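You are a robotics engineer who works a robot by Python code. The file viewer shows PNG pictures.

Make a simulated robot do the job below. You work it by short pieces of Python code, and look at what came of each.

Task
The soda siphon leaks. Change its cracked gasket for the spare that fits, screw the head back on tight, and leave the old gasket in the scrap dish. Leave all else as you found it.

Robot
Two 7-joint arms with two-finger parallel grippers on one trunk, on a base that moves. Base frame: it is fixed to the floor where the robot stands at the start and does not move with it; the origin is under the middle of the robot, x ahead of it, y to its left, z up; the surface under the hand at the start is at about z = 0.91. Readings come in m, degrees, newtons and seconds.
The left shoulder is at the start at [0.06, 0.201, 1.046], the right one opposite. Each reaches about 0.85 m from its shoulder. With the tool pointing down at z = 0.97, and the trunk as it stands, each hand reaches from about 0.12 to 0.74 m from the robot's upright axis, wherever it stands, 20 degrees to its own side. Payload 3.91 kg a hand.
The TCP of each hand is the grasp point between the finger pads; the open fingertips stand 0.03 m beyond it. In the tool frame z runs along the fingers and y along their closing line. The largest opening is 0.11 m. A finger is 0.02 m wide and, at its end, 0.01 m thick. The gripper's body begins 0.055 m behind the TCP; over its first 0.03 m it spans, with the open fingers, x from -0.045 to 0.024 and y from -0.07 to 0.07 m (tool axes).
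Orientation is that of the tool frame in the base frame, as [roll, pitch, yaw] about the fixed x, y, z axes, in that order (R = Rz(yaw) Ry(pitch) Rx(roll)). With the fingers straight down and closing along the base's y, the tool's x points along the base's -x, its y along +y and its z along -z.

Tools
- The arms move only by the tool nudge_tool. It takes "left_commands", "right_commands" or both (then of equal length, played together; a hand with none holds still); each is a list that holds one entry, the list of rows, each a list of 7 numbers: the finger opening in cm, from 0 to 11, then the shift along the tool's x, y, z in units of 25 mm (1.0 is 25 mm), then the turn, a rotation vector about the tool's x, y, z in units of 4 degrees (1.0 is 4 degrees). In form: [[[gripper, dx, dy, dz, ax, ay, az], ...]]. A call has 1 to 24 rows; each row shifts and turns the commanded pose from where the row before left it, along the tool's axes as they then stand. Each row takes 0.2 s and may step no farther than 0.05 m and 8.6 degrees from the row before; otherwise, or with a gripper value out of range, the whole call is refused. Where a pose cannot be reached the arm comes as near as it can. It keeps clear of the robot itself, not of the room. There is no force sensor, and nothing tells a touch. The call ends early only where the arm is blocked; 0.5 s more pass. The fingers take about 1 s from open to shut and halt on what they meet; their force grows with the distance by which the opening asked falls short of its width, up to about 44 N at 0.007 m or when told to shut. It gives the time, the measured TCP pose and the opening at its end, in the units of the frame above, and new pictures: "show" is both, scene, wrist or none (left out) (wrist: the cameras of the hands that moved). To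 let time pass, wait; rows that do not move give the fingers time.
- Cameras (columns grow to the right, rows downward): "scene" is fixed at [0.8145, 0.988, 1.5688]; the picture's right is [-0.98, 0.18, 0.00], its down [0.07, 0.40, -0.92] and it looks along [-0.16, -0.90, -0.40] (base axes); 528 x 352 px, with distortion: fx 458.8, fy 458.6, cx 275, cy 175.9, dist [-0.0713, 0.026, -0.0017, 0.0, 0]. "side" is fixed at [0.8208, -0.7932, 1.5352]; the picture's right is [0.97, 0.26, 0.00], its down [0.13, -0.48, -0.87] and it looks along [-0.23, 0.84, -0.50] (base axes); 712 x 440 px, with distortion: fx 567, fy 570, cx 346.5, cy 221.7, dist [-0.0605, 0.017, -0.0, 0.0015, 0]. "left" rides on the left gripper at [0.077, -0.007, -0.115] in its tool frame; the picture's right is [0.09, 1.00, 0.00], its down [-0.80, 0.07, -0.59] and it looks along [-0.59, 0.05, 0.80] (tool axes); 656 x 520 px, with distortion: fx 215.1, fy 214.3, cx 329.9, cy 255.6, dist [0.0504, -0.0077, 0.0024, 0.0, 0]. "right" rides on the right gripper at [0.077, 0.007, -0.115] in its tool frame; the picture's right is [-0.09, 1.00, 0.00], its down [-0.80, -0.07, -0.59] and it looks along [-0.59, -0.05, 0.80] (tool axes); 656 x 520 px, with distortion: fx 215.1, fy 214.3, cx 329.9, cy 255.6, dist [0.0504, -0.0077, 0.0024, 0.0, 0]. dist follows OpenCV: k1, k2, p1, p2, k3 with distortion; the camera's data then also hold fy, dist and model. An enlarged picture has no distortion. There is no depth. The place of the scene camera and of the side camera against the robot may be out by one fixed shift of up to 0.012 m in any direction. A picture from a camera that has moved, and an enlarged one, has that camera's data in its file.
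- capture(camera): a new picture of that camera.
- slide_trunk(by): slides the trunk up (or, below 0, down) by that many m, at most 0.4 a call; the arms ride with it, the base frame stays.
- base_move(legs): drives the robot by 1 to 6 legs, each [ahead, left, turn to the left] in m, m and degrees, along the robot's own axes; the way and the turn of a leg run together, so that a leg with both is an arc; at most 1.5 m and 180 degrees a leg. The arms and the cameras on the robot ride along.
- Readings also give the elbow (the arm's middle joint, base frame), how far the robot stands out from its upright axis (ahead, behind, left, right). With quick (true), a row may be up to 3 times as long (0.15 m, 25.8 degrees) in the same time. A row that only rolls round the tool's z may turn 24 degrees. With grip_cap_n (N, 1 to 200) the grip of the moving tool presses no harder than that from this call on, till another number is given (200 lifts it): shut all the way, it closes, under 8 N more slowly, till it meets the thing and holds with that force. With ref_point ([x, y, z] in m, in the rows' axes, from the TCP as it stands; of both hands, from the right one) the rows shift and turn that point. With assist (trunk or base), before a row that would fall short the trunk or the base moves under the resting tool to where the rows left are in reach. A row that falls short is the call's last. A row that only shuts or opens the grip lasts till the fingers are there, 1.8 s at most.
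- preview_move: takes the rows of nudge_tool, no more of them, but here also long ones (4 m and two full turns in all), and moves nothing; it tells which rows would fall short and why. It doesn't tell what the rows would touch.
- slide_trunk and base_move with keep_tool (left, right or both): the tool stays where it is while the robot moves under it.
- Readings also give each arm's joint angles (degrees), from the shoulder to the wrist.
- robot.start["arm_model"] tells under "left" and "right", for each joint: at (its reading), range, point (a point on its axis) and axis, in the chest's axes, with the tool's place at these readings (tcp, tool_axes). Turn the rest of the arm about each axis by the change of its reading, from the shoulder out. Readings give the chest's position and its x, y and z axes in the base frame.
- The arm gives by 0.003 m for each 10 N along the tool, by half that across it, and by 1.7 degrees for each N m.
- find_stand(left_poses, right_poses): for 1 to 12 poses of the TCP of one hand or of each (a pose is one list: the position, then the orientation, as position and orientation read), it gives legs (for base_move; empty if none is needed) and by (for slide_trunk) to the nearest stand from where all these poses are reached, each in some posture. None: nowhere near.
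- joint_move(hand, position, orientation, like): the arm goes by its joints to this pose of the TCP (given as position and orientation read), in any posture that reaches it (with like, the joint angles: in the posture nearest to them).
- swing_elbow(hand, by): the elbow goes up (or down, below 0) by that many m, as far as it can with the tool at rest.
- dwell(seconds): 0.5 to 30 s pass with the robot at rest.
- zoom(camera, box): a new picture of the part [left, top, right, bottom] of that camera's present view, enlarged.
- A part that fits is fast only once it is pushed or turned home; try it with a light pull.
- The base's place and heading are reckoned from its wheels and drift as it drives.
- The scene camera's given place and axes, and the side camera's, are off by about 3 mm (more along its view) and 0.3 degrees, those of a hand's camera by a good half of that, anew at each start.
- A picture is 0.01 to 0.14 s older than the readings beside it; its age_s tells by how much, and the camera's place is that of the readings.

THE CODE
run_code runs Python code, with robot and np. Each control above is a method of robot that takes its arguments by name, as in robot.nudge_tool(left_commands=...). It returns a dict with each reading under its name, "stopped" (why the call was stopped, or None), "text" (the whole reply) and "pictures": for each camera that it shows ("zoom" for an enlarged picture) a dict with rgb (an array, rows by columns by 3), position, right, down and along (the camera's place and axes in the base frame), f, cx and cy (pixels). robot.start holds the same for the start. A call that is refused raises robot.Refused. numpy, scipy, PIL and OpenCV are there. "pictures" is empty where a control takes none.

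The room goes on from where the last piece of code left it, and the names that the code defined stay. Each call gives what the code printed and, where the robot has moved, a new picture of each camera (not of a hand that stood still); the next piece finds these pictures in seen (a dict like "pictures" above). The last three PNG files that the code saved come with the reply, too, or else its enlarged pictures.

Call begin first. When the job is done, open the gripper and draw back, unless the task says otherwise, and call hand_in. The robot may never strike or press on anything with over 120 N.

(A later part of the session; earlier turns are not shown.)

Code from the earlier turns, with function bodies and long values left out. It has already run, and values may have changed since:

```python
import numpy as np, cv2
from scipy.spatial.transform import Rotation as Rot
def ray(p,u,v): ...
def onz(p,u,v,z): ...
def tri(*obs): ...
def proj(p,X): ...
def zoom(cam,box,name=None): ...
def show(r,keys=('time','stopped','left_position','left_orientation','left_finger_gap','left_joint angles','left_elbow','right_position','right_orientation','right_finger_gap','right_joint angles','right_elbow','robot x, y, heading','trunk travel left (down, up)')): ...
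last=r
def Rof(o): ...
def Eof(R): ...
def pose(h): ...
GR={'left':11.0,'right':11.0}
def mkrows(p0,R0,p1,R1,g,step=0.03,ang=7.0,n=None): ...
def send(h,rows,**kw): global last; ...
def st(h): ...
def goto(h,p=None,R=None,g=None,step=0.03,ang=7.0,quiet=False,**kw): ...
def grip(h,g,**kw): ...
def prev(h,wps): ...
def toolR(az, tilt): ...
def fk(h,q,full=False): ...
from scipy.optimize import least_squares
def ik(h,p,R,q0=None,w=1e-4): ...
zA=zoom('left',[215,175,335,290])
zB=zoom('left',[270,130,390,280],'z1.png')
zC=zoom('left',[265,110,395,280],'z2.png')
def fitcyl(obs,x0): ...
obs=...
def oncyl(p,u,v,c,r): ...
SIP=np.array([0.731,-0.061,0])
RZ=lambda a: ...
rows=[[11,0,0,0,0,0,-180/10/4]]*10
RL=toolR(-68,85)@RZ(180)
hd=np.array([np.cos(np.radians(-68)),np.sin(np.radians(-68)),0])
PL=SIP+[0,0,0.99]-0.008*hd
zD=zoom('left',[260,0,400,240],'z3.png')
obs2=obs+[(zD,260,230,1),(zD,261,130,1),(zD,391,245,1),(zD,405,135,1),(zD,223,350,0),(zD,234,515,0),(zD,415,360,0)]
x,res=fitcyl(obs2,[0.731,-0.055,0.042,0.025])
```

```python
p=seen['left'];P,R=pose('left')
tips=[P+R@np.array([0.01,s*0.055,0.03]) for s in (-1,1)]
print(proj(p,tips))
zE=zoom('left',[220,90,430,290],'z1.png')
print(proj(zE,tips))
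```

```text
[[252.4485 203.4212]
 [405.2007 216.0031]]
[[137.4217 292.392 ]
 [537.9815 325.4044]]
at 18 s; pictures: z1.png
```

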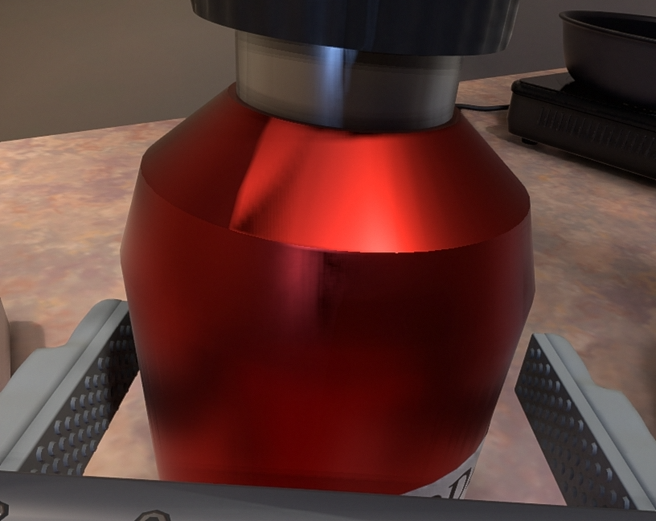

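```python
du,dv=6,-8
x,res=fitcyl([(zE,u+du,v+dv,k) for u,v,k in [(121,258,0),(160,478,0),(534,300,0),(490,435,0),(235,35,1),(461,60,1)]],[0.731,-0.061,0.043,0.02])
print(x,res)
def fitfix(obs,r,x0):
    def f(x):
        out=[]
        for p,u,v in obs:
            o,d=ray(p,u,v);n=np.array([-d[1],d[0]]);n/=np.linalg.norm(n)
            out.append(abs(n@(x[:2]-o[:2]))-r)
        return out
    s=least_squares(f,x0);return s.x,np.round(np.array(s.fun)*1000,1)
x,res=fitfix([(zE,u+du,v+dv) for u,v in [(121,258),(160,478),(534,300),(490,435)]],0.043,[0.731,-0.061]);print(x,res)
print('in tool',R.T@(np.r_[x,P[2]]-P))
```

```text
[ 0.6921  0.0499 -0.     -0.    ] [0. 0. 0. 0. 0. 0.]
[ 0.7329 -0.0604] [ 0.3 -0.3 -0.5  0.5]
in tool [ 0.001  -0.0026  0.0104]
at 18 s; pictures: none, as the robot has not moved
```

```python
SIP=np.array([0.7329,-0.0604,0])
PL=SIP+[0,0,0.99]-0.008*hd
goto('left',PL,RL)
grip('left',9.2)
grip('left',0,grip_cap_n=15)
grip('left',0,grip_cap_n=200)
zE2=zoom('left',[220,90,430,290],'z1.png')
```

```text
left t 18.8 [ 0.7303 -0.0539  0.9905] [-179.0, -84.9, -69.2] gap 0.1102 q [9.6, 64.8, 22.7, 107.9, 142.0, 50.9, -26.1] elb [0.6859, 0.3406, 1.2436]
   err mm [ 0.4 -0.9  0.5] deg 0.24
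left t 19.6 [ 0.7292 -0.054   0.989 ] [-179.5, -84.8, -68.8] gap 0.0918 q [9.6, 64.8, 22.7, 107.7, 142.0, 50.7, -26.0] elb [0.6859, 0.3406, 1.2436]
left t 20.6 [ 0.7306 -0.0541  0.9885] [-180.0, -84.7, -68.4] gap 0.0858 q [9.7, 64.8, 22.6, 107.7, 142.0, 50.7, -25.9] elb [0.6859, 0.3406, 1.2436]
left t 21.3 [ 0.7306 -0.0541  0.9885] [-179.9, -84.8, -68.4] gap 0.0857 q [9.7, 64.8, 22.6, 107.7, 142.0, 50.7, -25.9] elb [0.6833, 0.3418, 1.2445]
at 21 s; pictures: scene, left, side, z1.png
```

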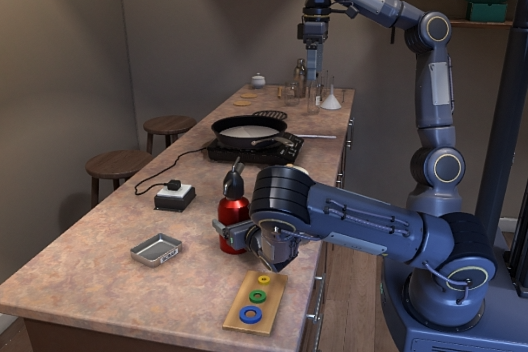

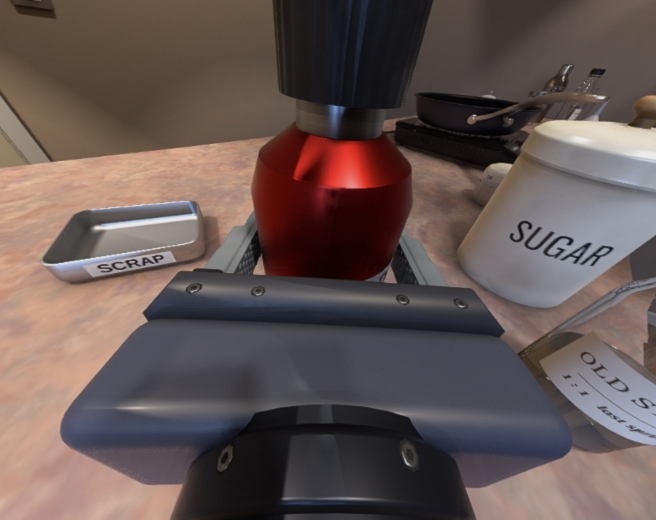

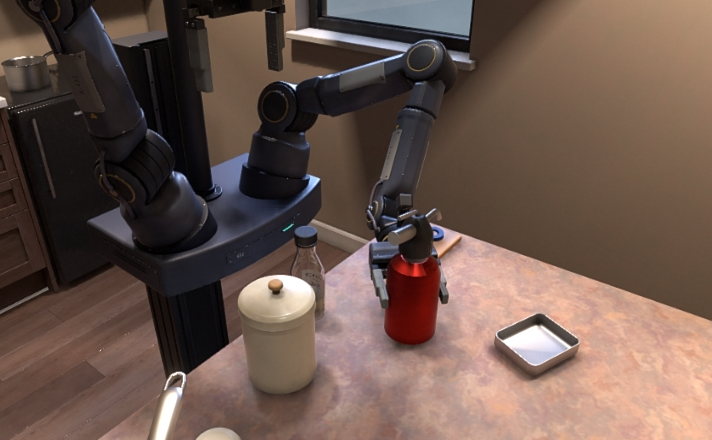

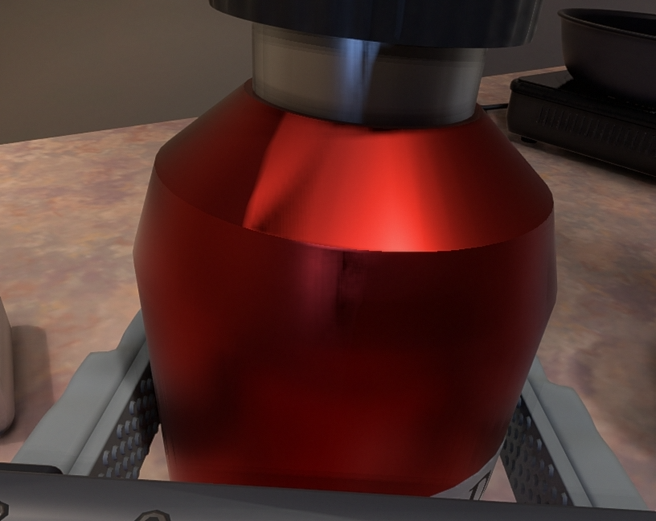

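```python
AZ0=-114.3
goto('right',[0.65,-0.10,1.27],toolR(-70,0))
goto('right',SIP+[0,0,1.21],toolR(AZ0,0))
zF=zoom('right',[230,130,430,290],'z1.png')
zoom('side',[350,120,480,290],'z2.png')
```

```text
right t 23.9 [ 0.6496 -0.0987  1.2684] [179.7, -0.1, 110.1] gap 0.1101 q [-23.4, 29.2, 1.4, 59.8, -18.8, 98.7, 70.0] elb [0.3361, -0.0982, 1.4251]
   err mm [-0.4  1.3 -1.6] deg 0.33
right t 25.8 [ 0.7314 -0.0593  1.2104] [-179.6, 0.3, 65.6] gap 0.1101 q [-28.7, 45.5, -7.0, 47.0, -13.5, 96.0, 114.5] elb [0.4183, -0.0608, 1.3912]
   err mm [-1.5  1.1  0.4] deg 0.51
at 26 s; pictures: scene, right, side, z1.png, z2.png
```

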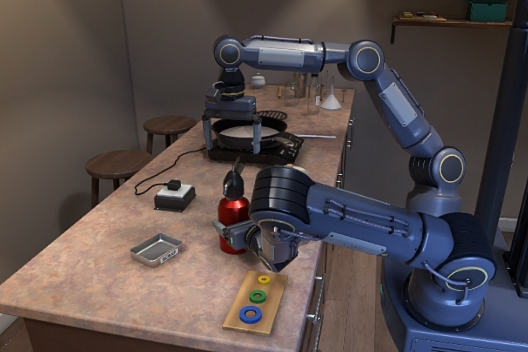

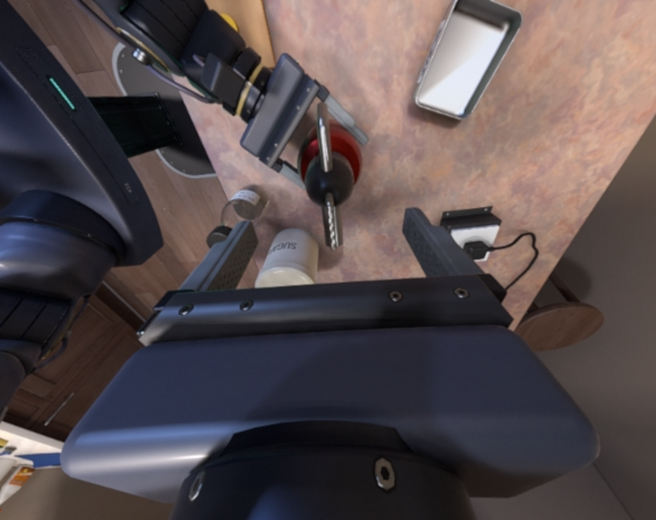

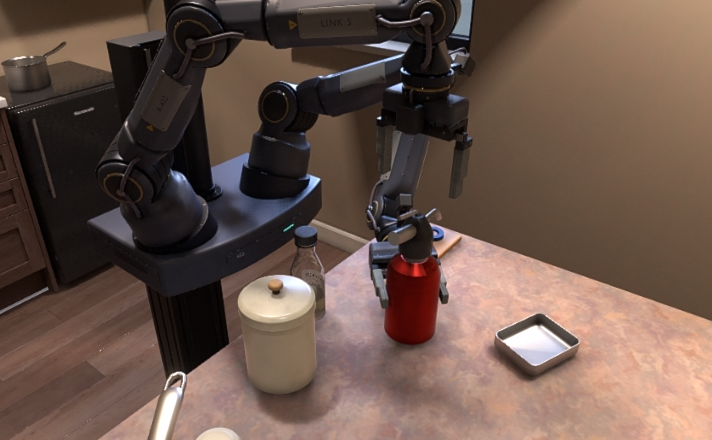

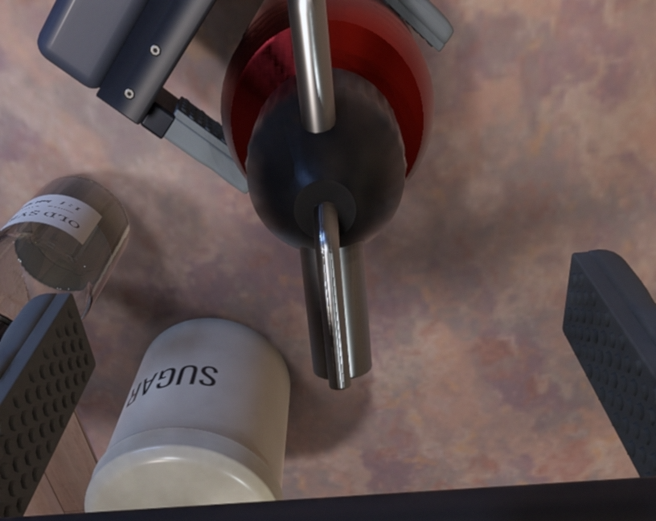

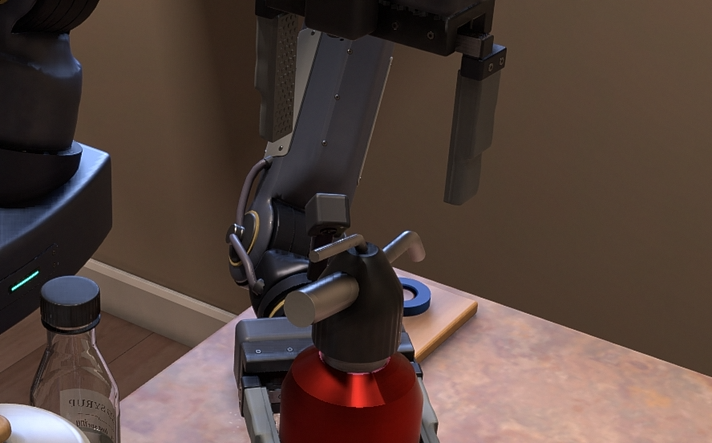

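```python
print(onz(zF,325,207,1.128), onz(zF,340,386,1.147))
goto('right',SIP+[0,0,1.21],toolR(AZ0+90,0),ang=8)
zG=zoom('right',[270,130,390,250],'z1.png')
goto('right',SIP+[0,0,1.21],toolR(AZ0+180,0),ang=8)
zH=zoom('right',[270,130,390,250],'z2.png')
```

```text
[ 0.7301 -0.058   1.128 ] [ 0.7097 -0.1038  1.147 ]
right t 28.7 [ 0.7334 -0.0616  1.2136] [180.0, 0.2, 155.9] gap 0.1101 q [-22.5, 45.6, 7.6, 46.7, -23.4, 97.0, 28.5] elb [0.4182, -0.0847, 1.3785]
   err mm [ 0.5 -1.2  3.6] deg 0.28
right t 31.5 [ 0.7347 -0.0614  1.2083] [-179.8, -0.1, -114.6] gap 0.1101 q [-16.2, 46.9, 23.2, 47.5, -33.9, 98.8, -56.4] elb [0.4237, -0.1065, 1.3683]
   err mm [ 1.8 -1.  -1.7] deg 0.37
at 31 s; pictures: scene, right, side, z1.png, z2.png
```

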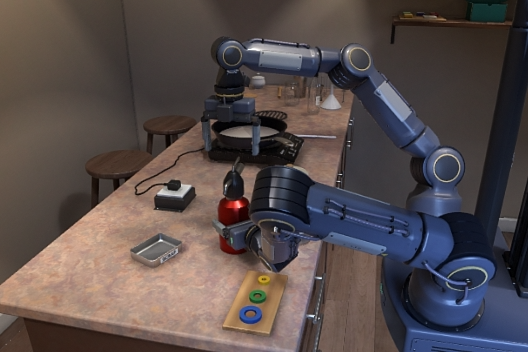

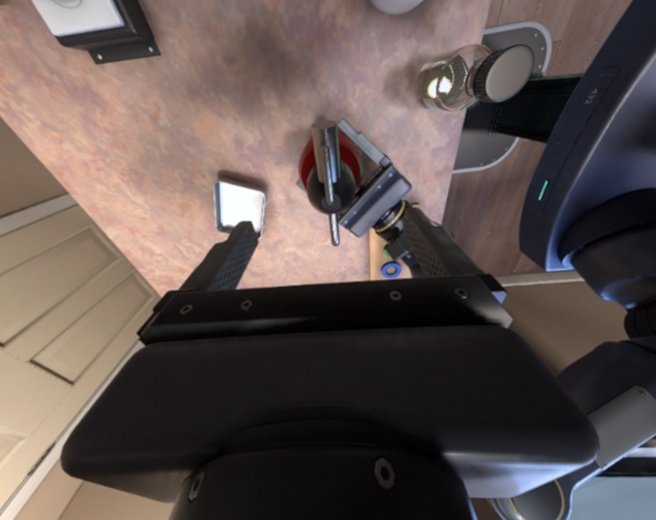

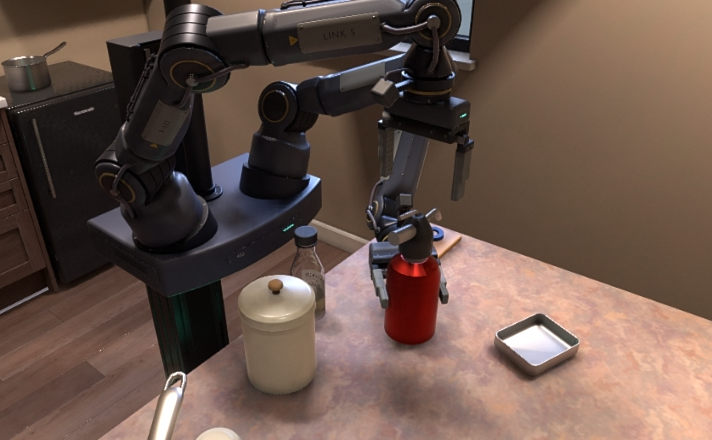

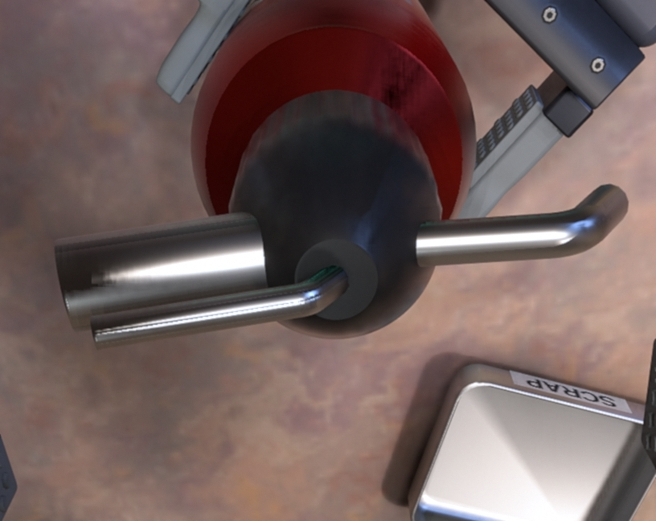

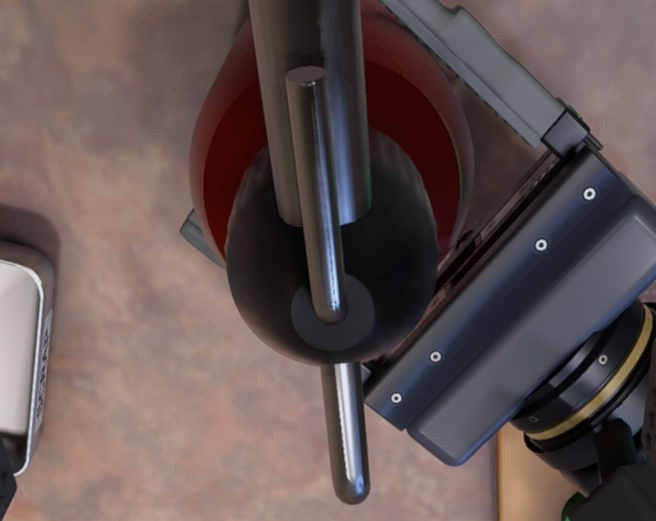

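```python
for p,u,v in [(zF,325,207),(zG,336,279),(zH,332,311)]: print(onz(p,u,v,1.128))
print(tri((zF,325,207),(zG,336,279),(zH,332,311)))
print('lever tip',tri((zF,340,386),(zG,94,332),(zH,305,74)))
print('charger end',onz(zG,62,285,1.11),'spout',onz(zG,620,205,1.096))
print(last['text'])
```

```text
[ 0.7301 -0.058   1.128 ]
[ 0.7316 -0.0606  1.128 ]
[ 0.7338 -0.0573  1.128 ]
(array([ 0.7314, -0.0586,  1.131 ]), [0.0016894119522985883, 0.0017684935353536031, 0.00170333623011235])
lever tip (array([ 0.7112, -0.1034,  1.1495]), [0.0012809681938294759, 0.0013820773572815125, 0.0018800159683495107])
charger end [ 0.7072 -0.1212  1.11  ] spout [0.7597 0.002  1.096 ]
time: 31.5
left_position: [0.7306, -0.0541, 0.9885]
left_orientation: [-180.0, -84.8, -68.4]
left_finger_gap: 0.0857
left_joint angles: [9.6, 64.8, 22.6, 107.8, 142.1, 50.9, -26.1]
left_elbow: [0.6849, 0.3395, 1.2421]
right_position: [0.7347, -0.0614, 1.2083]
right_orientation: [-179.8, -0.1, -114.6]
right_finger_gap: 0.1101
right_joint angles: [-16.2, 46.9, 23.2, 47.5, -33.9, 98.8, -56.4]
right_elbow: [0.4237, -0.1065, 1.3683]
right joints allow a turn about the tool's z of: [240.0, -120.0]
trunk travel left (down, up): [-0.57, 0.02]
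robot x, y, heading: [0.2379, 0.2079, -22.9]
stands out: [0.632, 0.287, 0.373, 0.297]
chest position: [0.2386, 0.2053, 1.125]
chest axes: [[0.9213, -0.3887, -0.0027], [0.3887, 0.9213, -0.0003], [0.0026, -0.0008, 1.0]]
at 31 s; pictures: none, as the robot has not moved
```

```python
CMD={h:pose(h) for h in ('left','right')}
def go(h,p=None,R=None,g=None,step=0.03,ang=7.0,k=0.35,quiet=False,n=None,**kw):
    p0,R0=CMD[h]
    p=p0 if p is None else np.array(p,float); R=R0 if R is None else R
    if g is not None: GR[h]=g
    r=send(h,mkrows(p0,R0,p,R,GR[h],step,ang,n),**kw)
    p2,R2=pose(h); e=Rot.from_matrix(R.T@R2).as_rotvec()
    if r['stopped']: CMD[h]=(p2,R2)
    else: CMD[h]=(p+k*(p2-p),R@Rot.from_rotvec(k*e).as_matrix())
    if not quiet: st(h); print('   err mm',np.round((p2-p)*1000,1),'deg(base)',np.round(np.degrees(R@e),1))
    return r
AX=np.array([0.7322,-0.059,0]);AZ0=-114.7
go('right',AX+[0,0,1.21],toolR(AZ0+90,0),ang=8,g=8.0)
go('right',AX+[0,0,1.21],toolR(AZ0,0),ang=8)
go('right',AX+[0,0,1.15],step=0.015)
go('right',AX+[0,0,1.112],toolR(AZ0,0),step=0.01)
zoom('side',[370,150,460,280],'z1.png');zoom('scene',[195,120,275,215],'z2.png')
```

```text
right t 34.3 [ 0.7312 -0.0581  1.2093] [-179.9, -0.4, 155.3] gap 0.08 q [-22.0, 45.4, 9.2, 47.9, -24.0, 96.9, 30.1] elb [0.4232, -0.0851, 1.3782]
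   err mm [-1.   0.9 -0.7] deg(base) [0.1 0.4 0. ]
right t 37.0 [ 0.7315 -0.0581  1.2088] [-179.9, 0.0, 65.0] gap 0.08 q [-29.3, 45.2, -8.2, 48.1, -12.5, 94.9, 114.9] elb [0.4161, -0.0582, 1.3905]
   err mm [-0.7  0.9 -1.2] deg(base) [ 0.   0.1 -0.3]
right t 38.1 [ 0.7322 -0.0579  1.1504] [-179.8, -0.2, 65.3] gap 0.08 q [-28.1, 45.4, -8.6, 58.4, -12.4, 84.2, 115.6] elb [0.4161, -0.062, 1.386]
   err mm [0.  1.1 0.4] deg(base) [0.3 0.1 0.1]
right t 39.4 [ 0.7315 -0.0592  1.1124] [-179.8, -0.2, 65.4] gap 0.08 q [-26.3, 46.2, -7.1, 63.7, -13.7, 78.0, 116.6] elb [0.422, -0.0671, 1.382]
   err mm [-0.7 -0.2  0.4] deg(base) [0.3 0.1 0.1]
at 39 s; pictures: scene, right, side, z1.png, z2.png
```

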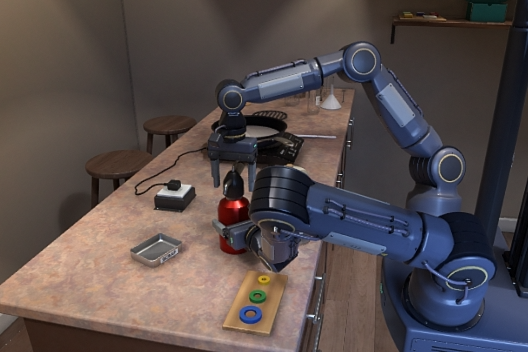

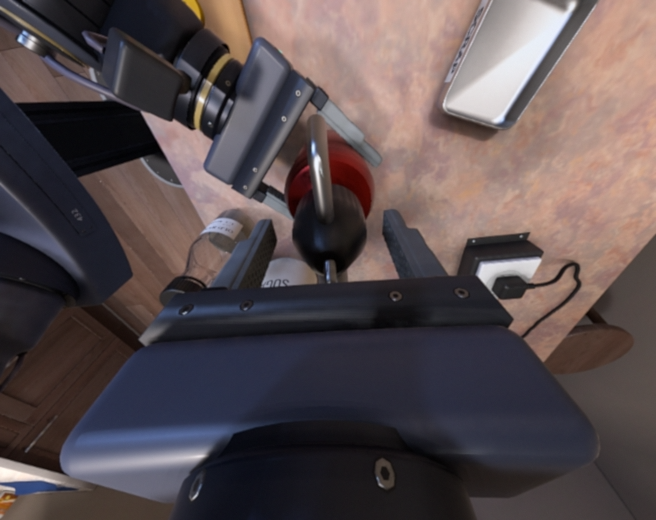

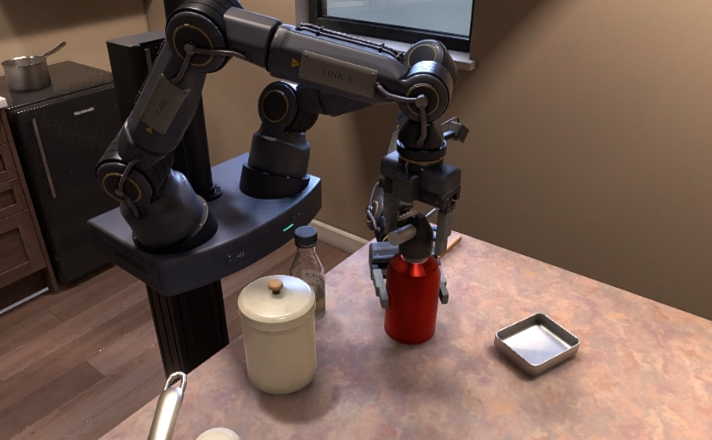

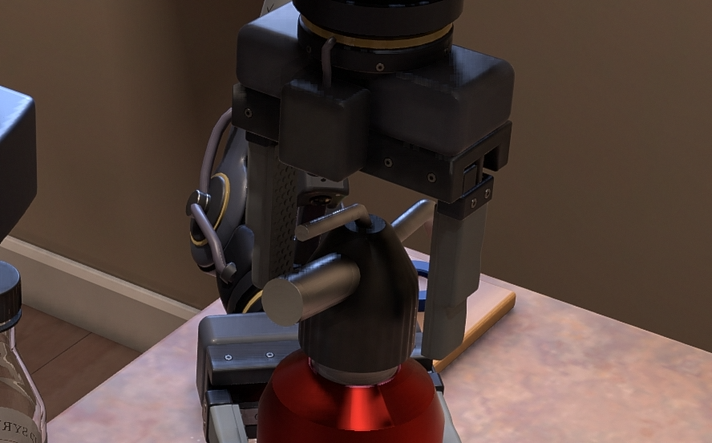

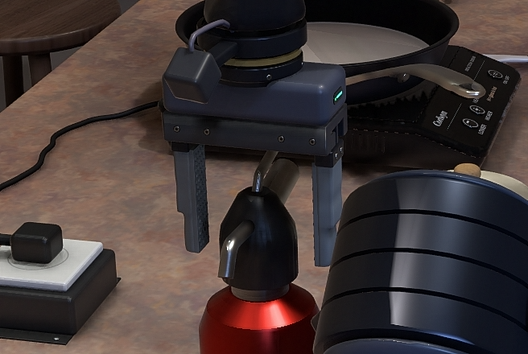

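```python
ZG=1.103
go('right',AX+[0,0,ZG],toolR(AZ0,0),step=0.005)
grip('right',5.8)
grip('right',0,grip_cap_n=15)
grip('right',0,grip_cap_n=200)
st('left')
zoom('side',[370,150,460,280],'z1.png');zoom('scene',[195,120,275,215],'z2.png')
zN0=zoom('left',[250,0,450,160],'z3.png')
```

```text
right t 40.1 [ 0.7317 -0.0569  1.1031] [179.7, -0.1, 65.3] gap 0.08 q [-26.2, 46.4, -7.2, 65.1, -13.8, 75.9, 116.9] elb [0.4209, -0.0659, 1.3812]
   err mm [-0.5  2.1  0.1] deg(base) [-0.  -0.3 -0. ]
right t 40.9 [ 0.732  -0.0568  1.1034] [179.8, -0.1, 65.3] gap 0.0579 q [-26.2, 46.5, -7.2, 64.9, -13.8, 76.1, 116.9] elb [0.4209, -0.0659, 1.3812]
right t 42.7 [ 0.7316 -0.0581  1.1031] [179.8, -0.1, 65.3] gap 0.0519 q [-26.2, 46.5, -7.2, 64.9, -13.8, 76.1, 116.9] elb [0.4209, -0.0659, 1.3812]
right t 43.3 [ 0.7314 -0.058   1.1031] [179.7, -0.1, 65.3] gap 0.0515 q [-26.2, 46.4, -7.2, 65.0, -13.8, 76.0, 116.9] elb [0.4209, -0.0659, 1.3812]
left t 43.3 [ 0.7302 -0.0541  0.9886] [-177.8, -84.9, -70.5] gap 0.0857 q [9.6, 64.9, 22.6, 107.9, 142.0, 51.1, -26.3] elb [0.6861, 0.3432, 1.2434]
at 43 s; pictures: scene, right, side, z1.png, z2.png, z3.png
```

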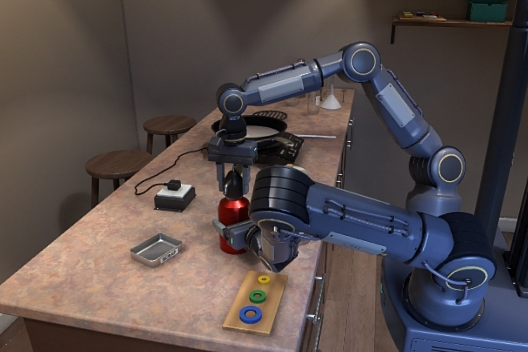

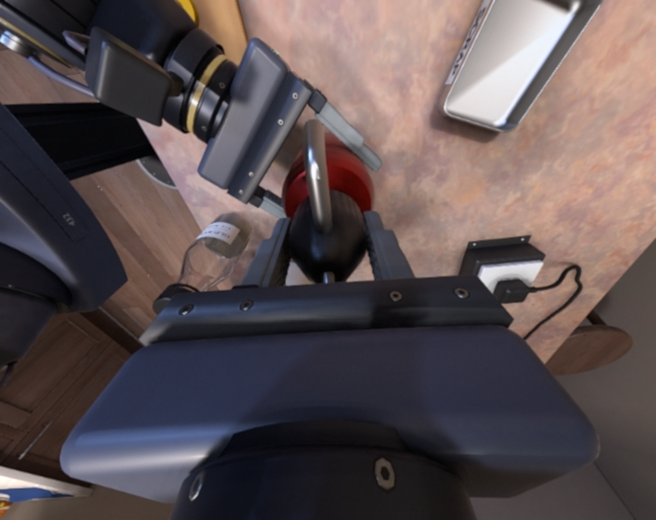

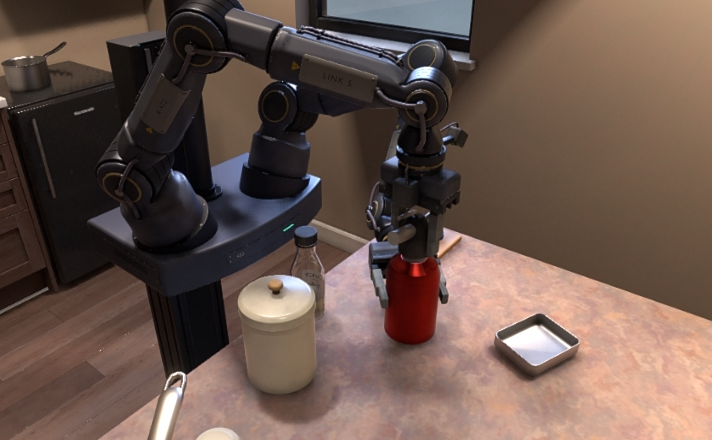

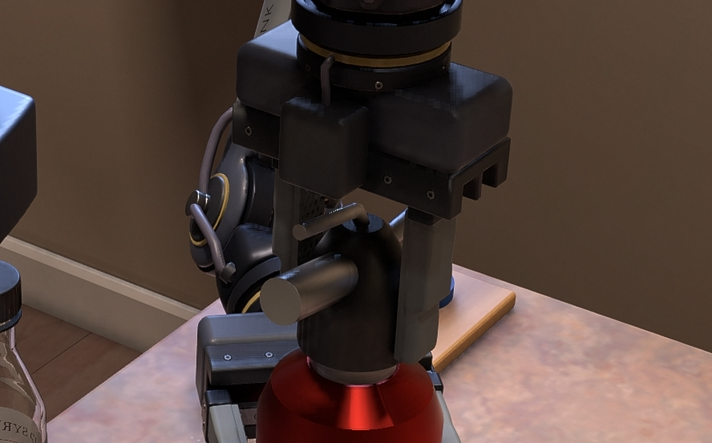

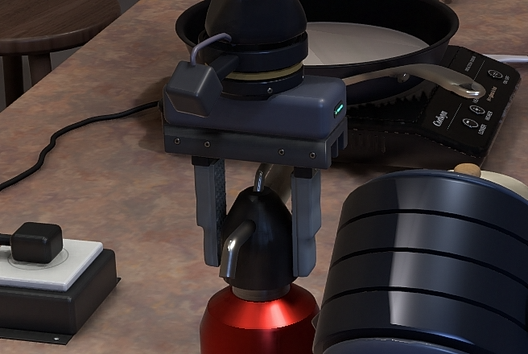

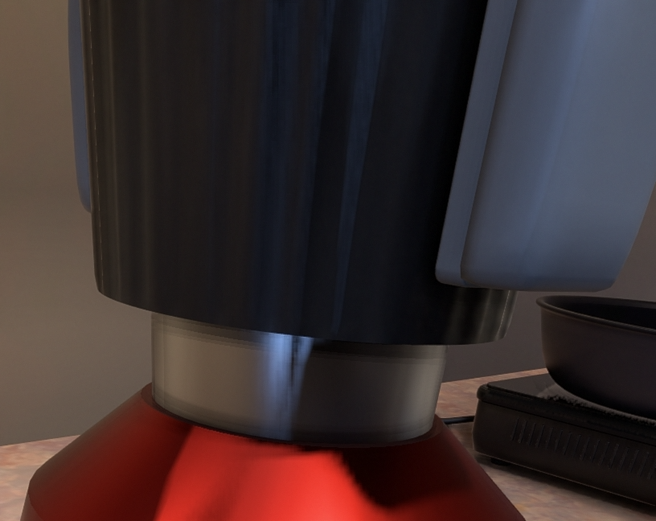

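```python
AX=np.array([0.7318,-0.0585,0])
go('right',AX+[0,0,ZG+0.0005],toolR(AZ0+45,0),ang=5)
st('left')
zoom('side',[370,150,460,280],'z1.png');zoom('scene',[195,120,275,260],'z2.png')
zN1=zoom('left',[250,0,450,160],'z3.png')
```

```text
right t 45.7 [ 0.7316 -0.0584  1.1034] [179.8, -0.2, 110.3] gap 0.0518 q [-21.5, 46.4, 1.4, 64.6, -19.8, 77.4, 75.2] elb [0.4269, -0.0857, 1.3755]
   err mm [-0.2  0.1 -0.1] deg(base) [ 0.3 -0.1 -0. ]
left t 45.7 [ 0.7304 -0.0542  0.9886] [-178.0, -84.7, -70.2] gap 0.0857 q [9.5, 64.8, 22.5, 107.9, 142.2, 50.9, -26.2] elb [0.6853, 0.3385, 1.2449]
at 46 s; pictures: scene, right, side, z1.png, z2.png, z3.png
```

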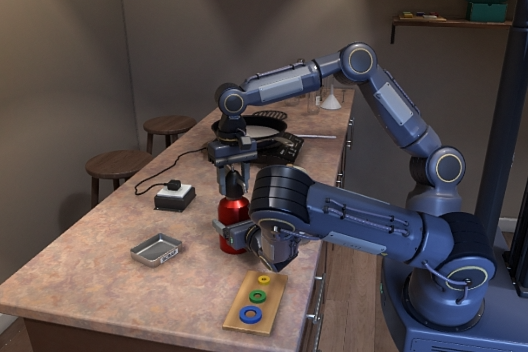

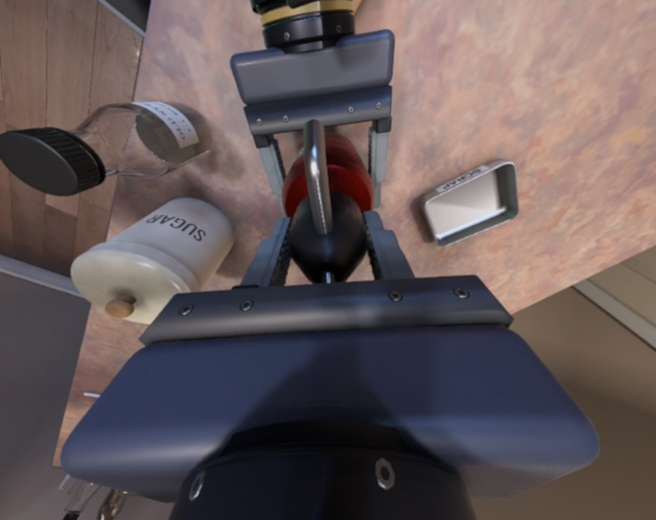

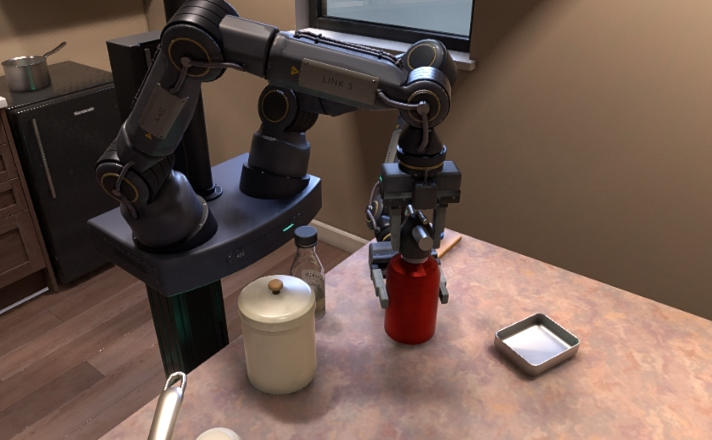

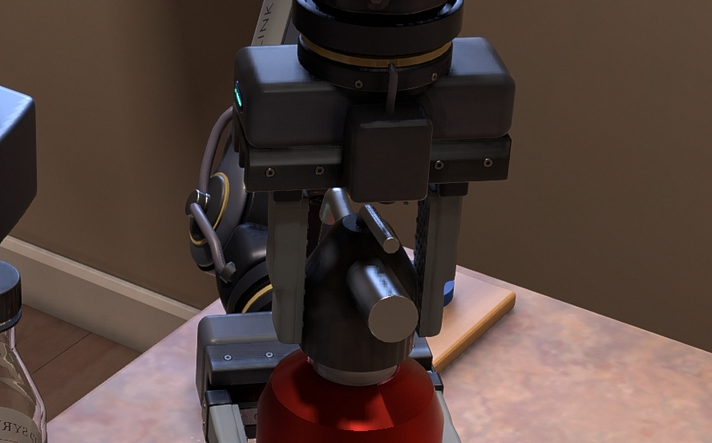

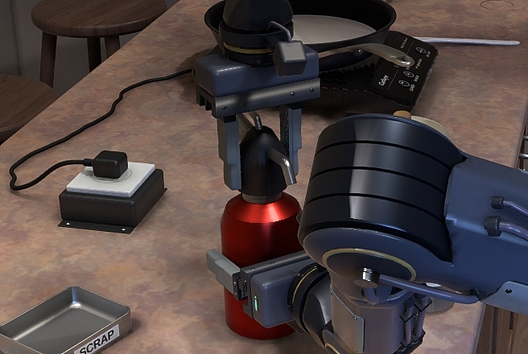

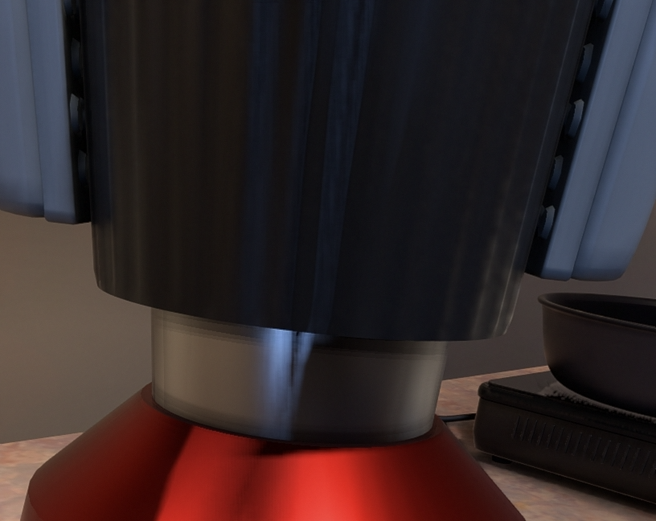

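```python
def edges(p,cols=(200,230)):
    im=p['rgb'].astype(float)[:,cols[0]:cols[1]].mean(1)
    g=im[:,1];red=im[:,0]-im[:,1]
    dg=np.gradient(cv2.GaussianBlur(g[:,None],(1,5),0)[:,0]); 
    b=np.argmax(red>25) ; 
    a=100+np.argmax(dg[100:b-20])
    return a,b
print(edges(zN0),edges(zN1))
go('right',AX+[0,0,ZG+0.0018],toolR(AZ0+180,0),ang=7)
st('left')
zN2=zoom('left',[250,0,450,160],'z3.png');print(edges(zN2))
zoom('side',[370,150,460,280],'z1.png')
```

```text
(np.int64(326), np.int64(428)) (np.int64(321), np.int64(428))
right t 50.6 [ 0.7319 -0.0598  1.1047] [-180.0, -0.2, -114.8] gap 0.051 q [-8.8, 48.7, 26.7, 64.5, -37.9, 83.0, -50.4] elb [0.4296, -0.1352, 1.3455]
   err mm [ 0.1 -1.3 -0.1] deg(base) [-0.2  0.1 -0.1]
left t 50.6 [ 0.7304 -0.054   0.9885] [-179.3, -84.9, -69.0] gap 0.0857 q [9.6, 64.9, 22.6, 107.9, 142.0, 51.1, -26.2] elb [0.687, 0.3414, 1.2408]
(np.int64(309), np.int64(431))
at 51 s; pictures: scene, right, side, z3.png, z1.png
```

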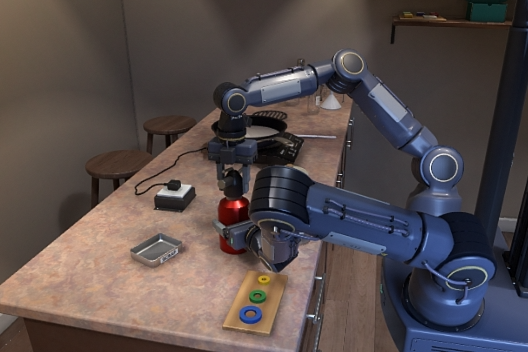

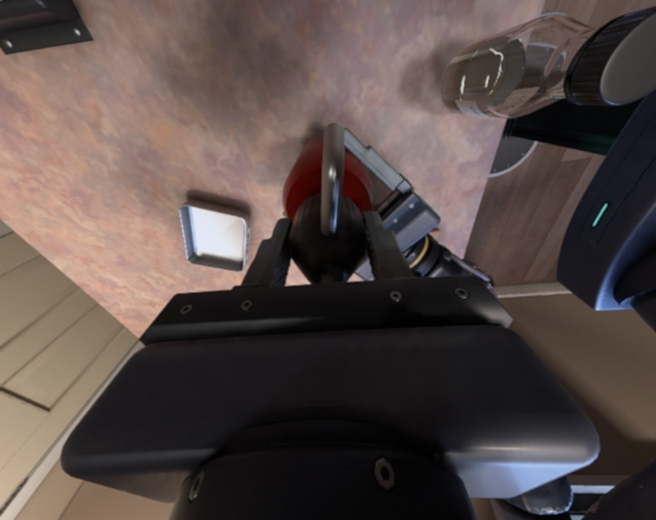

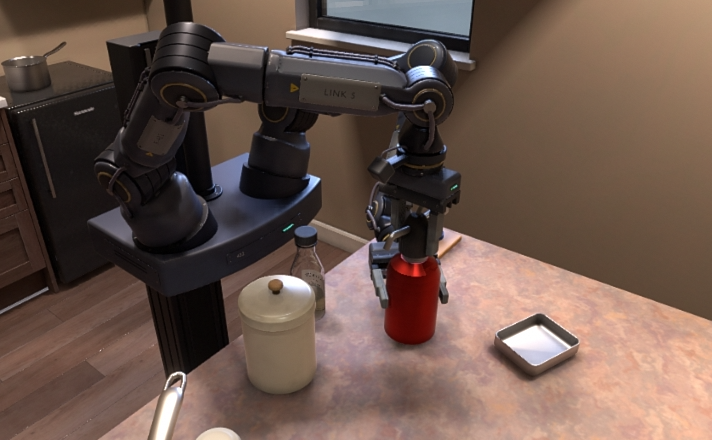

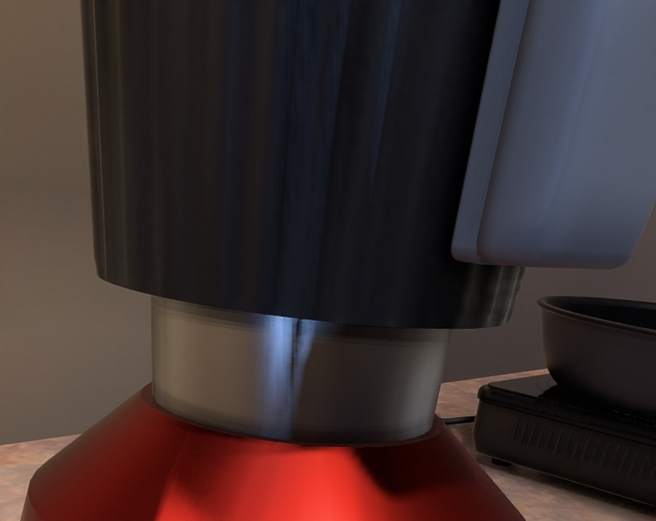

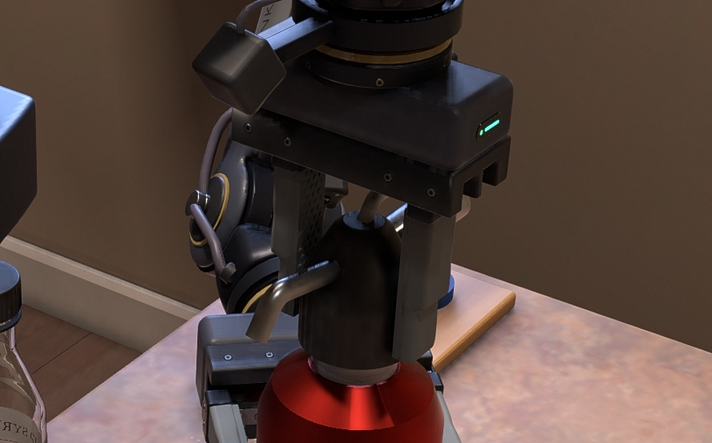

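```python
for i,a in enumerate((180,210,240,270)):
    go('right',AX+[0,0,ZG+0.0038*a/360+0.0015],toolR(AZ0+a,0),ang=7,k=0.1)
    z=zoom('left',[250,0,450,160],'z3.png');print(a,edges(z))
zoom('side',[370,150,460,280],'z1.png')
```

```text
right t 51.0 [ 0.732  -0.0597  1.1047] [-180.0, -0.3, -114.8] gap 0.051 q [-8.8, 48.8, 26.7, 64.4, -37.9, 83.1, -50.4] elb [0.4296, -0.1352, 1.3455]
   err mm [ 0.2 -1.2 -1.7] deg(base) [-0.3  0.1 -0.1]
180 (np.int64(309), np.int64(431))
right t 52.4 [ 0.7323 -0.0578  1.1044] [-179.6, -0.4, -84.5] gap 0.051 q [-5.9, 49.8, 33.0, 64.8, -42.4, 84.5, -78.1] elb [0.4306, -0.1499, 1.3397]
   err mm [ 0.5  0.7 -2.3] deg(base) [-0.4 -0.4  0.2]
210 (np.int64(306), np.int64(428))
right t 53.9 [ 0.7317 -0.058   1.1059] [-179.9, -0.3, -54.5] gap 0.051 q [-3.9, 51.0, 37.4, 64.4, -45.4, 86.1, -106.8] elb [0.4315, -0.1534, 1.3305]
   err mm [-0.1  0.5 -1.1] deg(base) [-0.2 -0.3  0.2]
240 (np.int64(304), np.int64(429))
right t 55.2 [ 0.7322 -0.0602  1.1067] [-179.9, -0.4, -24.7] gap 0.051 q [-1.3, 52.5, 43.2, 64.9, -49.6, 87.7, -134.5] elb [0.4347, -0.1658, 1.3233]
   err mm [ 0.4 -1.7 -0.7] deg(base) [-0.1 -0.4  0. ]
270 (np.int64(301), np.int64(431))
at 55 s; pictures: scene, right, left, side, z3.png, z1.png
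```

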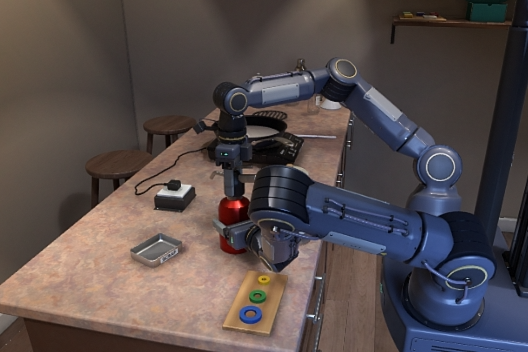

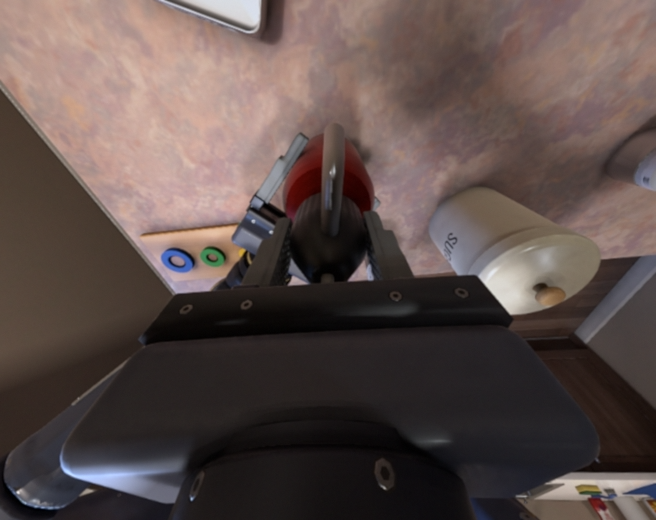

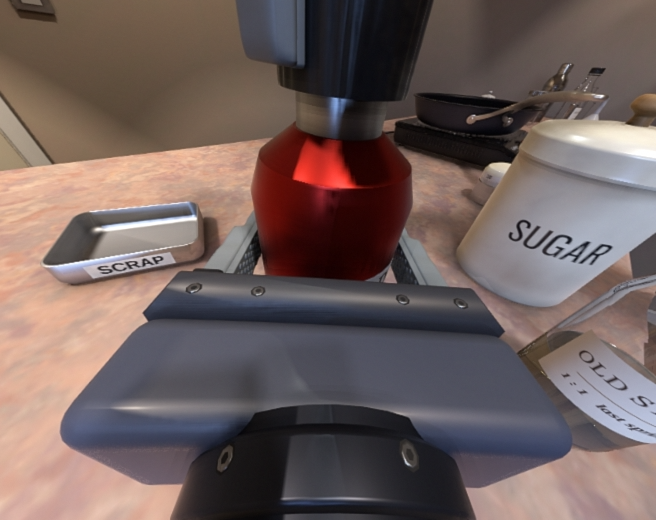

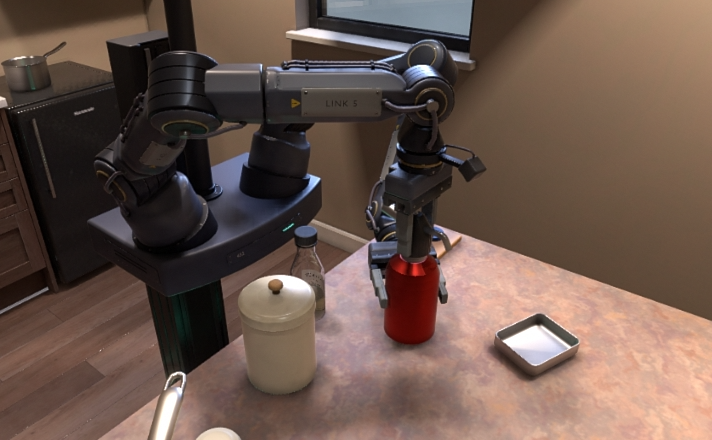

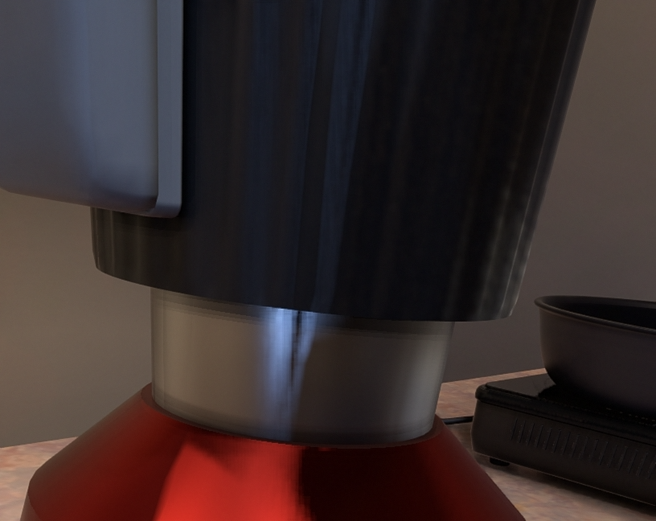

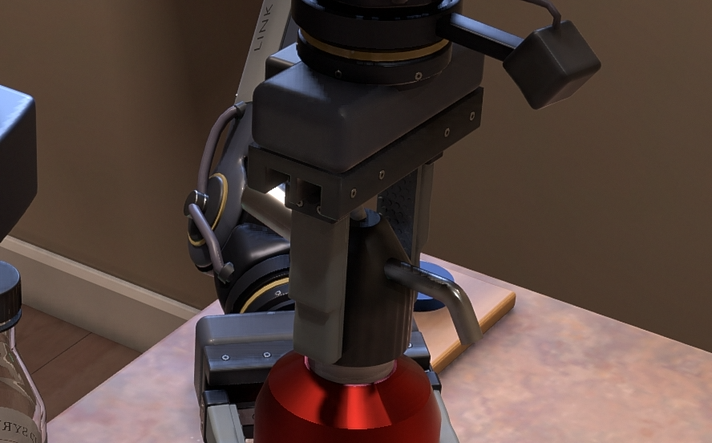

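```python
PITCH=0.0038
def regrip(a_from,a_to,zg):
    grip('right',8.0)
    go('right',AX+[0,0,1.2],toolR(AZ0+a_from,0),step=0.025,quiet=True)
    am=(a_from+a_to)/2
    go('right',AX+[0,0,1.2],toolR(AZ0+am,0),ang=8.4,quiet=True)
    go('right',AX+[0,0,1.2],toolR(AZ0+a_to,0),ang=8.4,quiet=True)
    go('right',AX+[0,0,zg+0.02],toolR(AZ0+a_to,0),step=0.02,quiet=True)
    go('right',AX+[0,0,zg],toolR(AZ0+a_to,0),step=0.008)
def closeR():
    grip('right',5.8);grip('right',0,grip_cap_n=15);grip('right',0,grip_cap_n=200)
regrip(270,83,ZG+PITCH*262/360)
z=zoom('left',[250,0,450,160],'z3.png');print(edges(z))
zoom('right',[260,100,400,290],'z1.png')
```

```text
right t 56.1 [ 0.7309 -0.0581  1.1088] [180.0, -0.1, -24.7] gap 0.0802 q [-1.4, 52.5, 43.3, 64.5, -49.3, 88.4, -134.7] elb [0.4357, -0.1675, 1.3241]
right t 64.8 [ 0.7305 -0.059   1.1057] [179.9, -0.1, 148.4] gap 0.0802 q [-15.5, 46.9, 13.3, 64.2, -28.1, 80.2, 41.4] elb [0.4254, -0.1117, 1.3667]
   err mm [-1.3 -0.5 -0.1] deg(base) [0.1 0.  0.1]
(np.int64(300), np.int64(430))
at 65 s; pictures: scene, right, left, side, z3.png, z1.png
```

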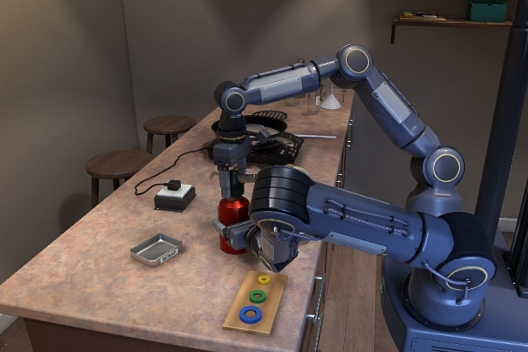

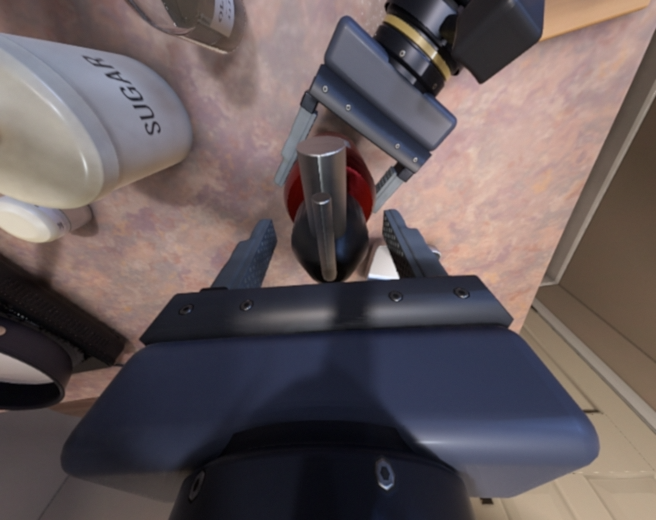

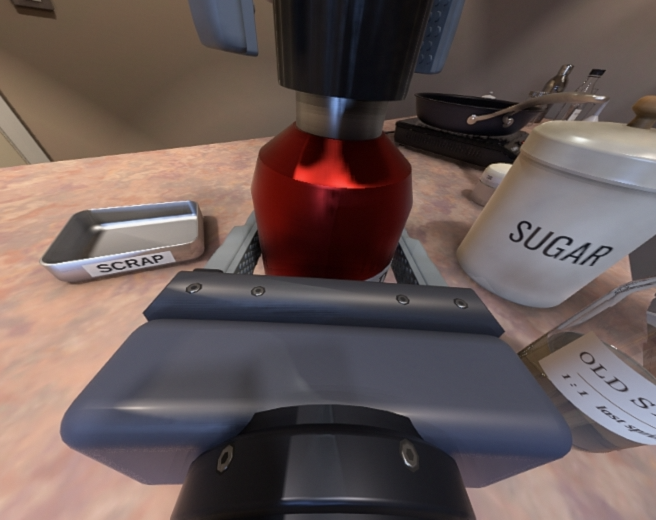

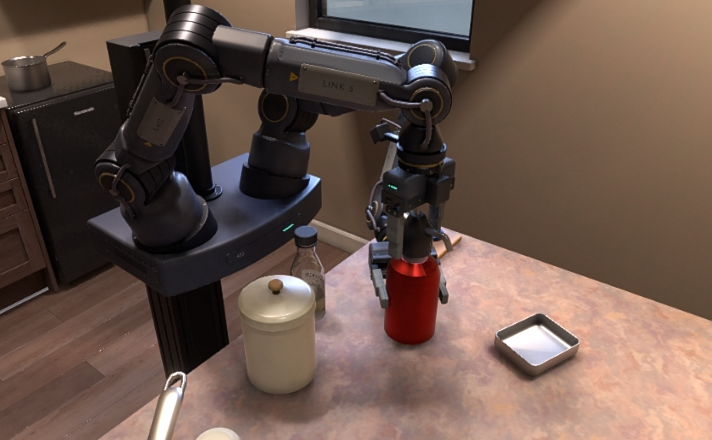

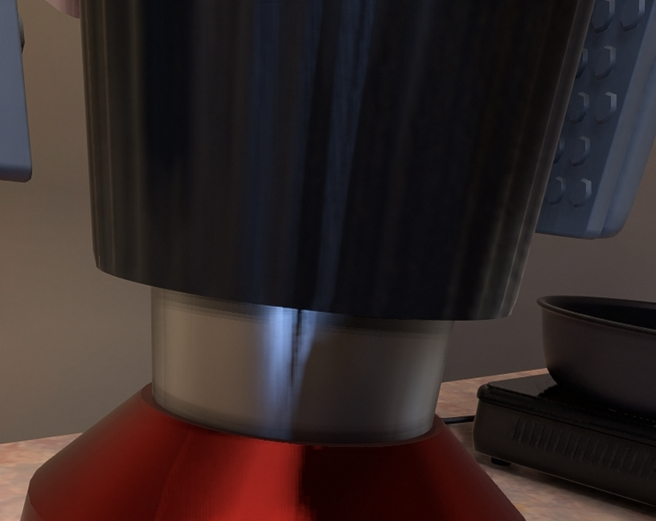

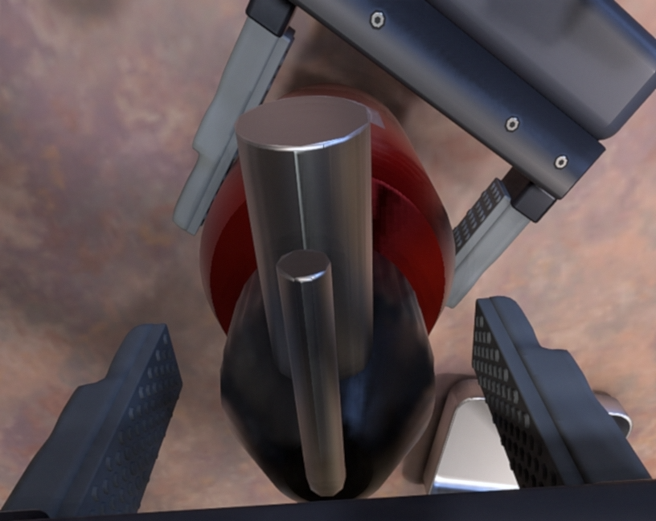

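```python
closeR()
def stroke(alist,Hoff,bias=0.002):
    prev_e=edges(zoom('left',[250,0,450,160]))[0]
    for a in alist:
        H=a+Hoff
        go('right',AX+[0,0,ZG+PITCH*H/360+bias],toolR(AZ0+a,0),ang=7,k=0.05,quiet=True)
        z=zoom('left',[250,0,450,160],'z3.png');e=edges(z)
        print(a,H,e,last['right_position'],last['right_orientation'],last['right_finger_gap'],last['right_joint angles'][6])
        if prev_e-e[0]>8 or last['stopped']: print('jump');break
        prev_e=e[0]
stroke([110,140,170,200,230,260,280],178)
zoom('side',[370,150,460,280],'z1.png')
```

```text
right t 65.8 [ 0.7307 -0.0592  1.106 ] [179.9, -0.1, 148.0] gap 0.0579 q [-15.5, 46.9, 13.2, 64.0, -28.0, 80.3, 41.7] elb [0.4237, -0.1098, 1.3653]
right t 67.0 [ 0.7328 -0.0579  1.1073] [-179.9, 0.0, 148.4] gap 0.052 q [-15.7, 46.9, 13.1, 64.1, -28.1, 80.3, 41.6] elb [0.4259, -0.1103, 1.3663]
right t 67.3 [ 0.7327 -0.058   1.1073] [180.0, 0.0, 148.4] gap 0.0518 q [-15.7, 46.9, 13.1, 64.1, -28.1, 80.2, 41.6] elb [0.425, -0.1086, 1.3647]
110 288 (np.int64(293), np.int64(425)) [0.7325, -0.0584, 1.1064] [180.0, 0.0, 175.4] 0.0515 16.3
jump
at 69 s; pictures: scene, right, side, z3.png, z1.png
```

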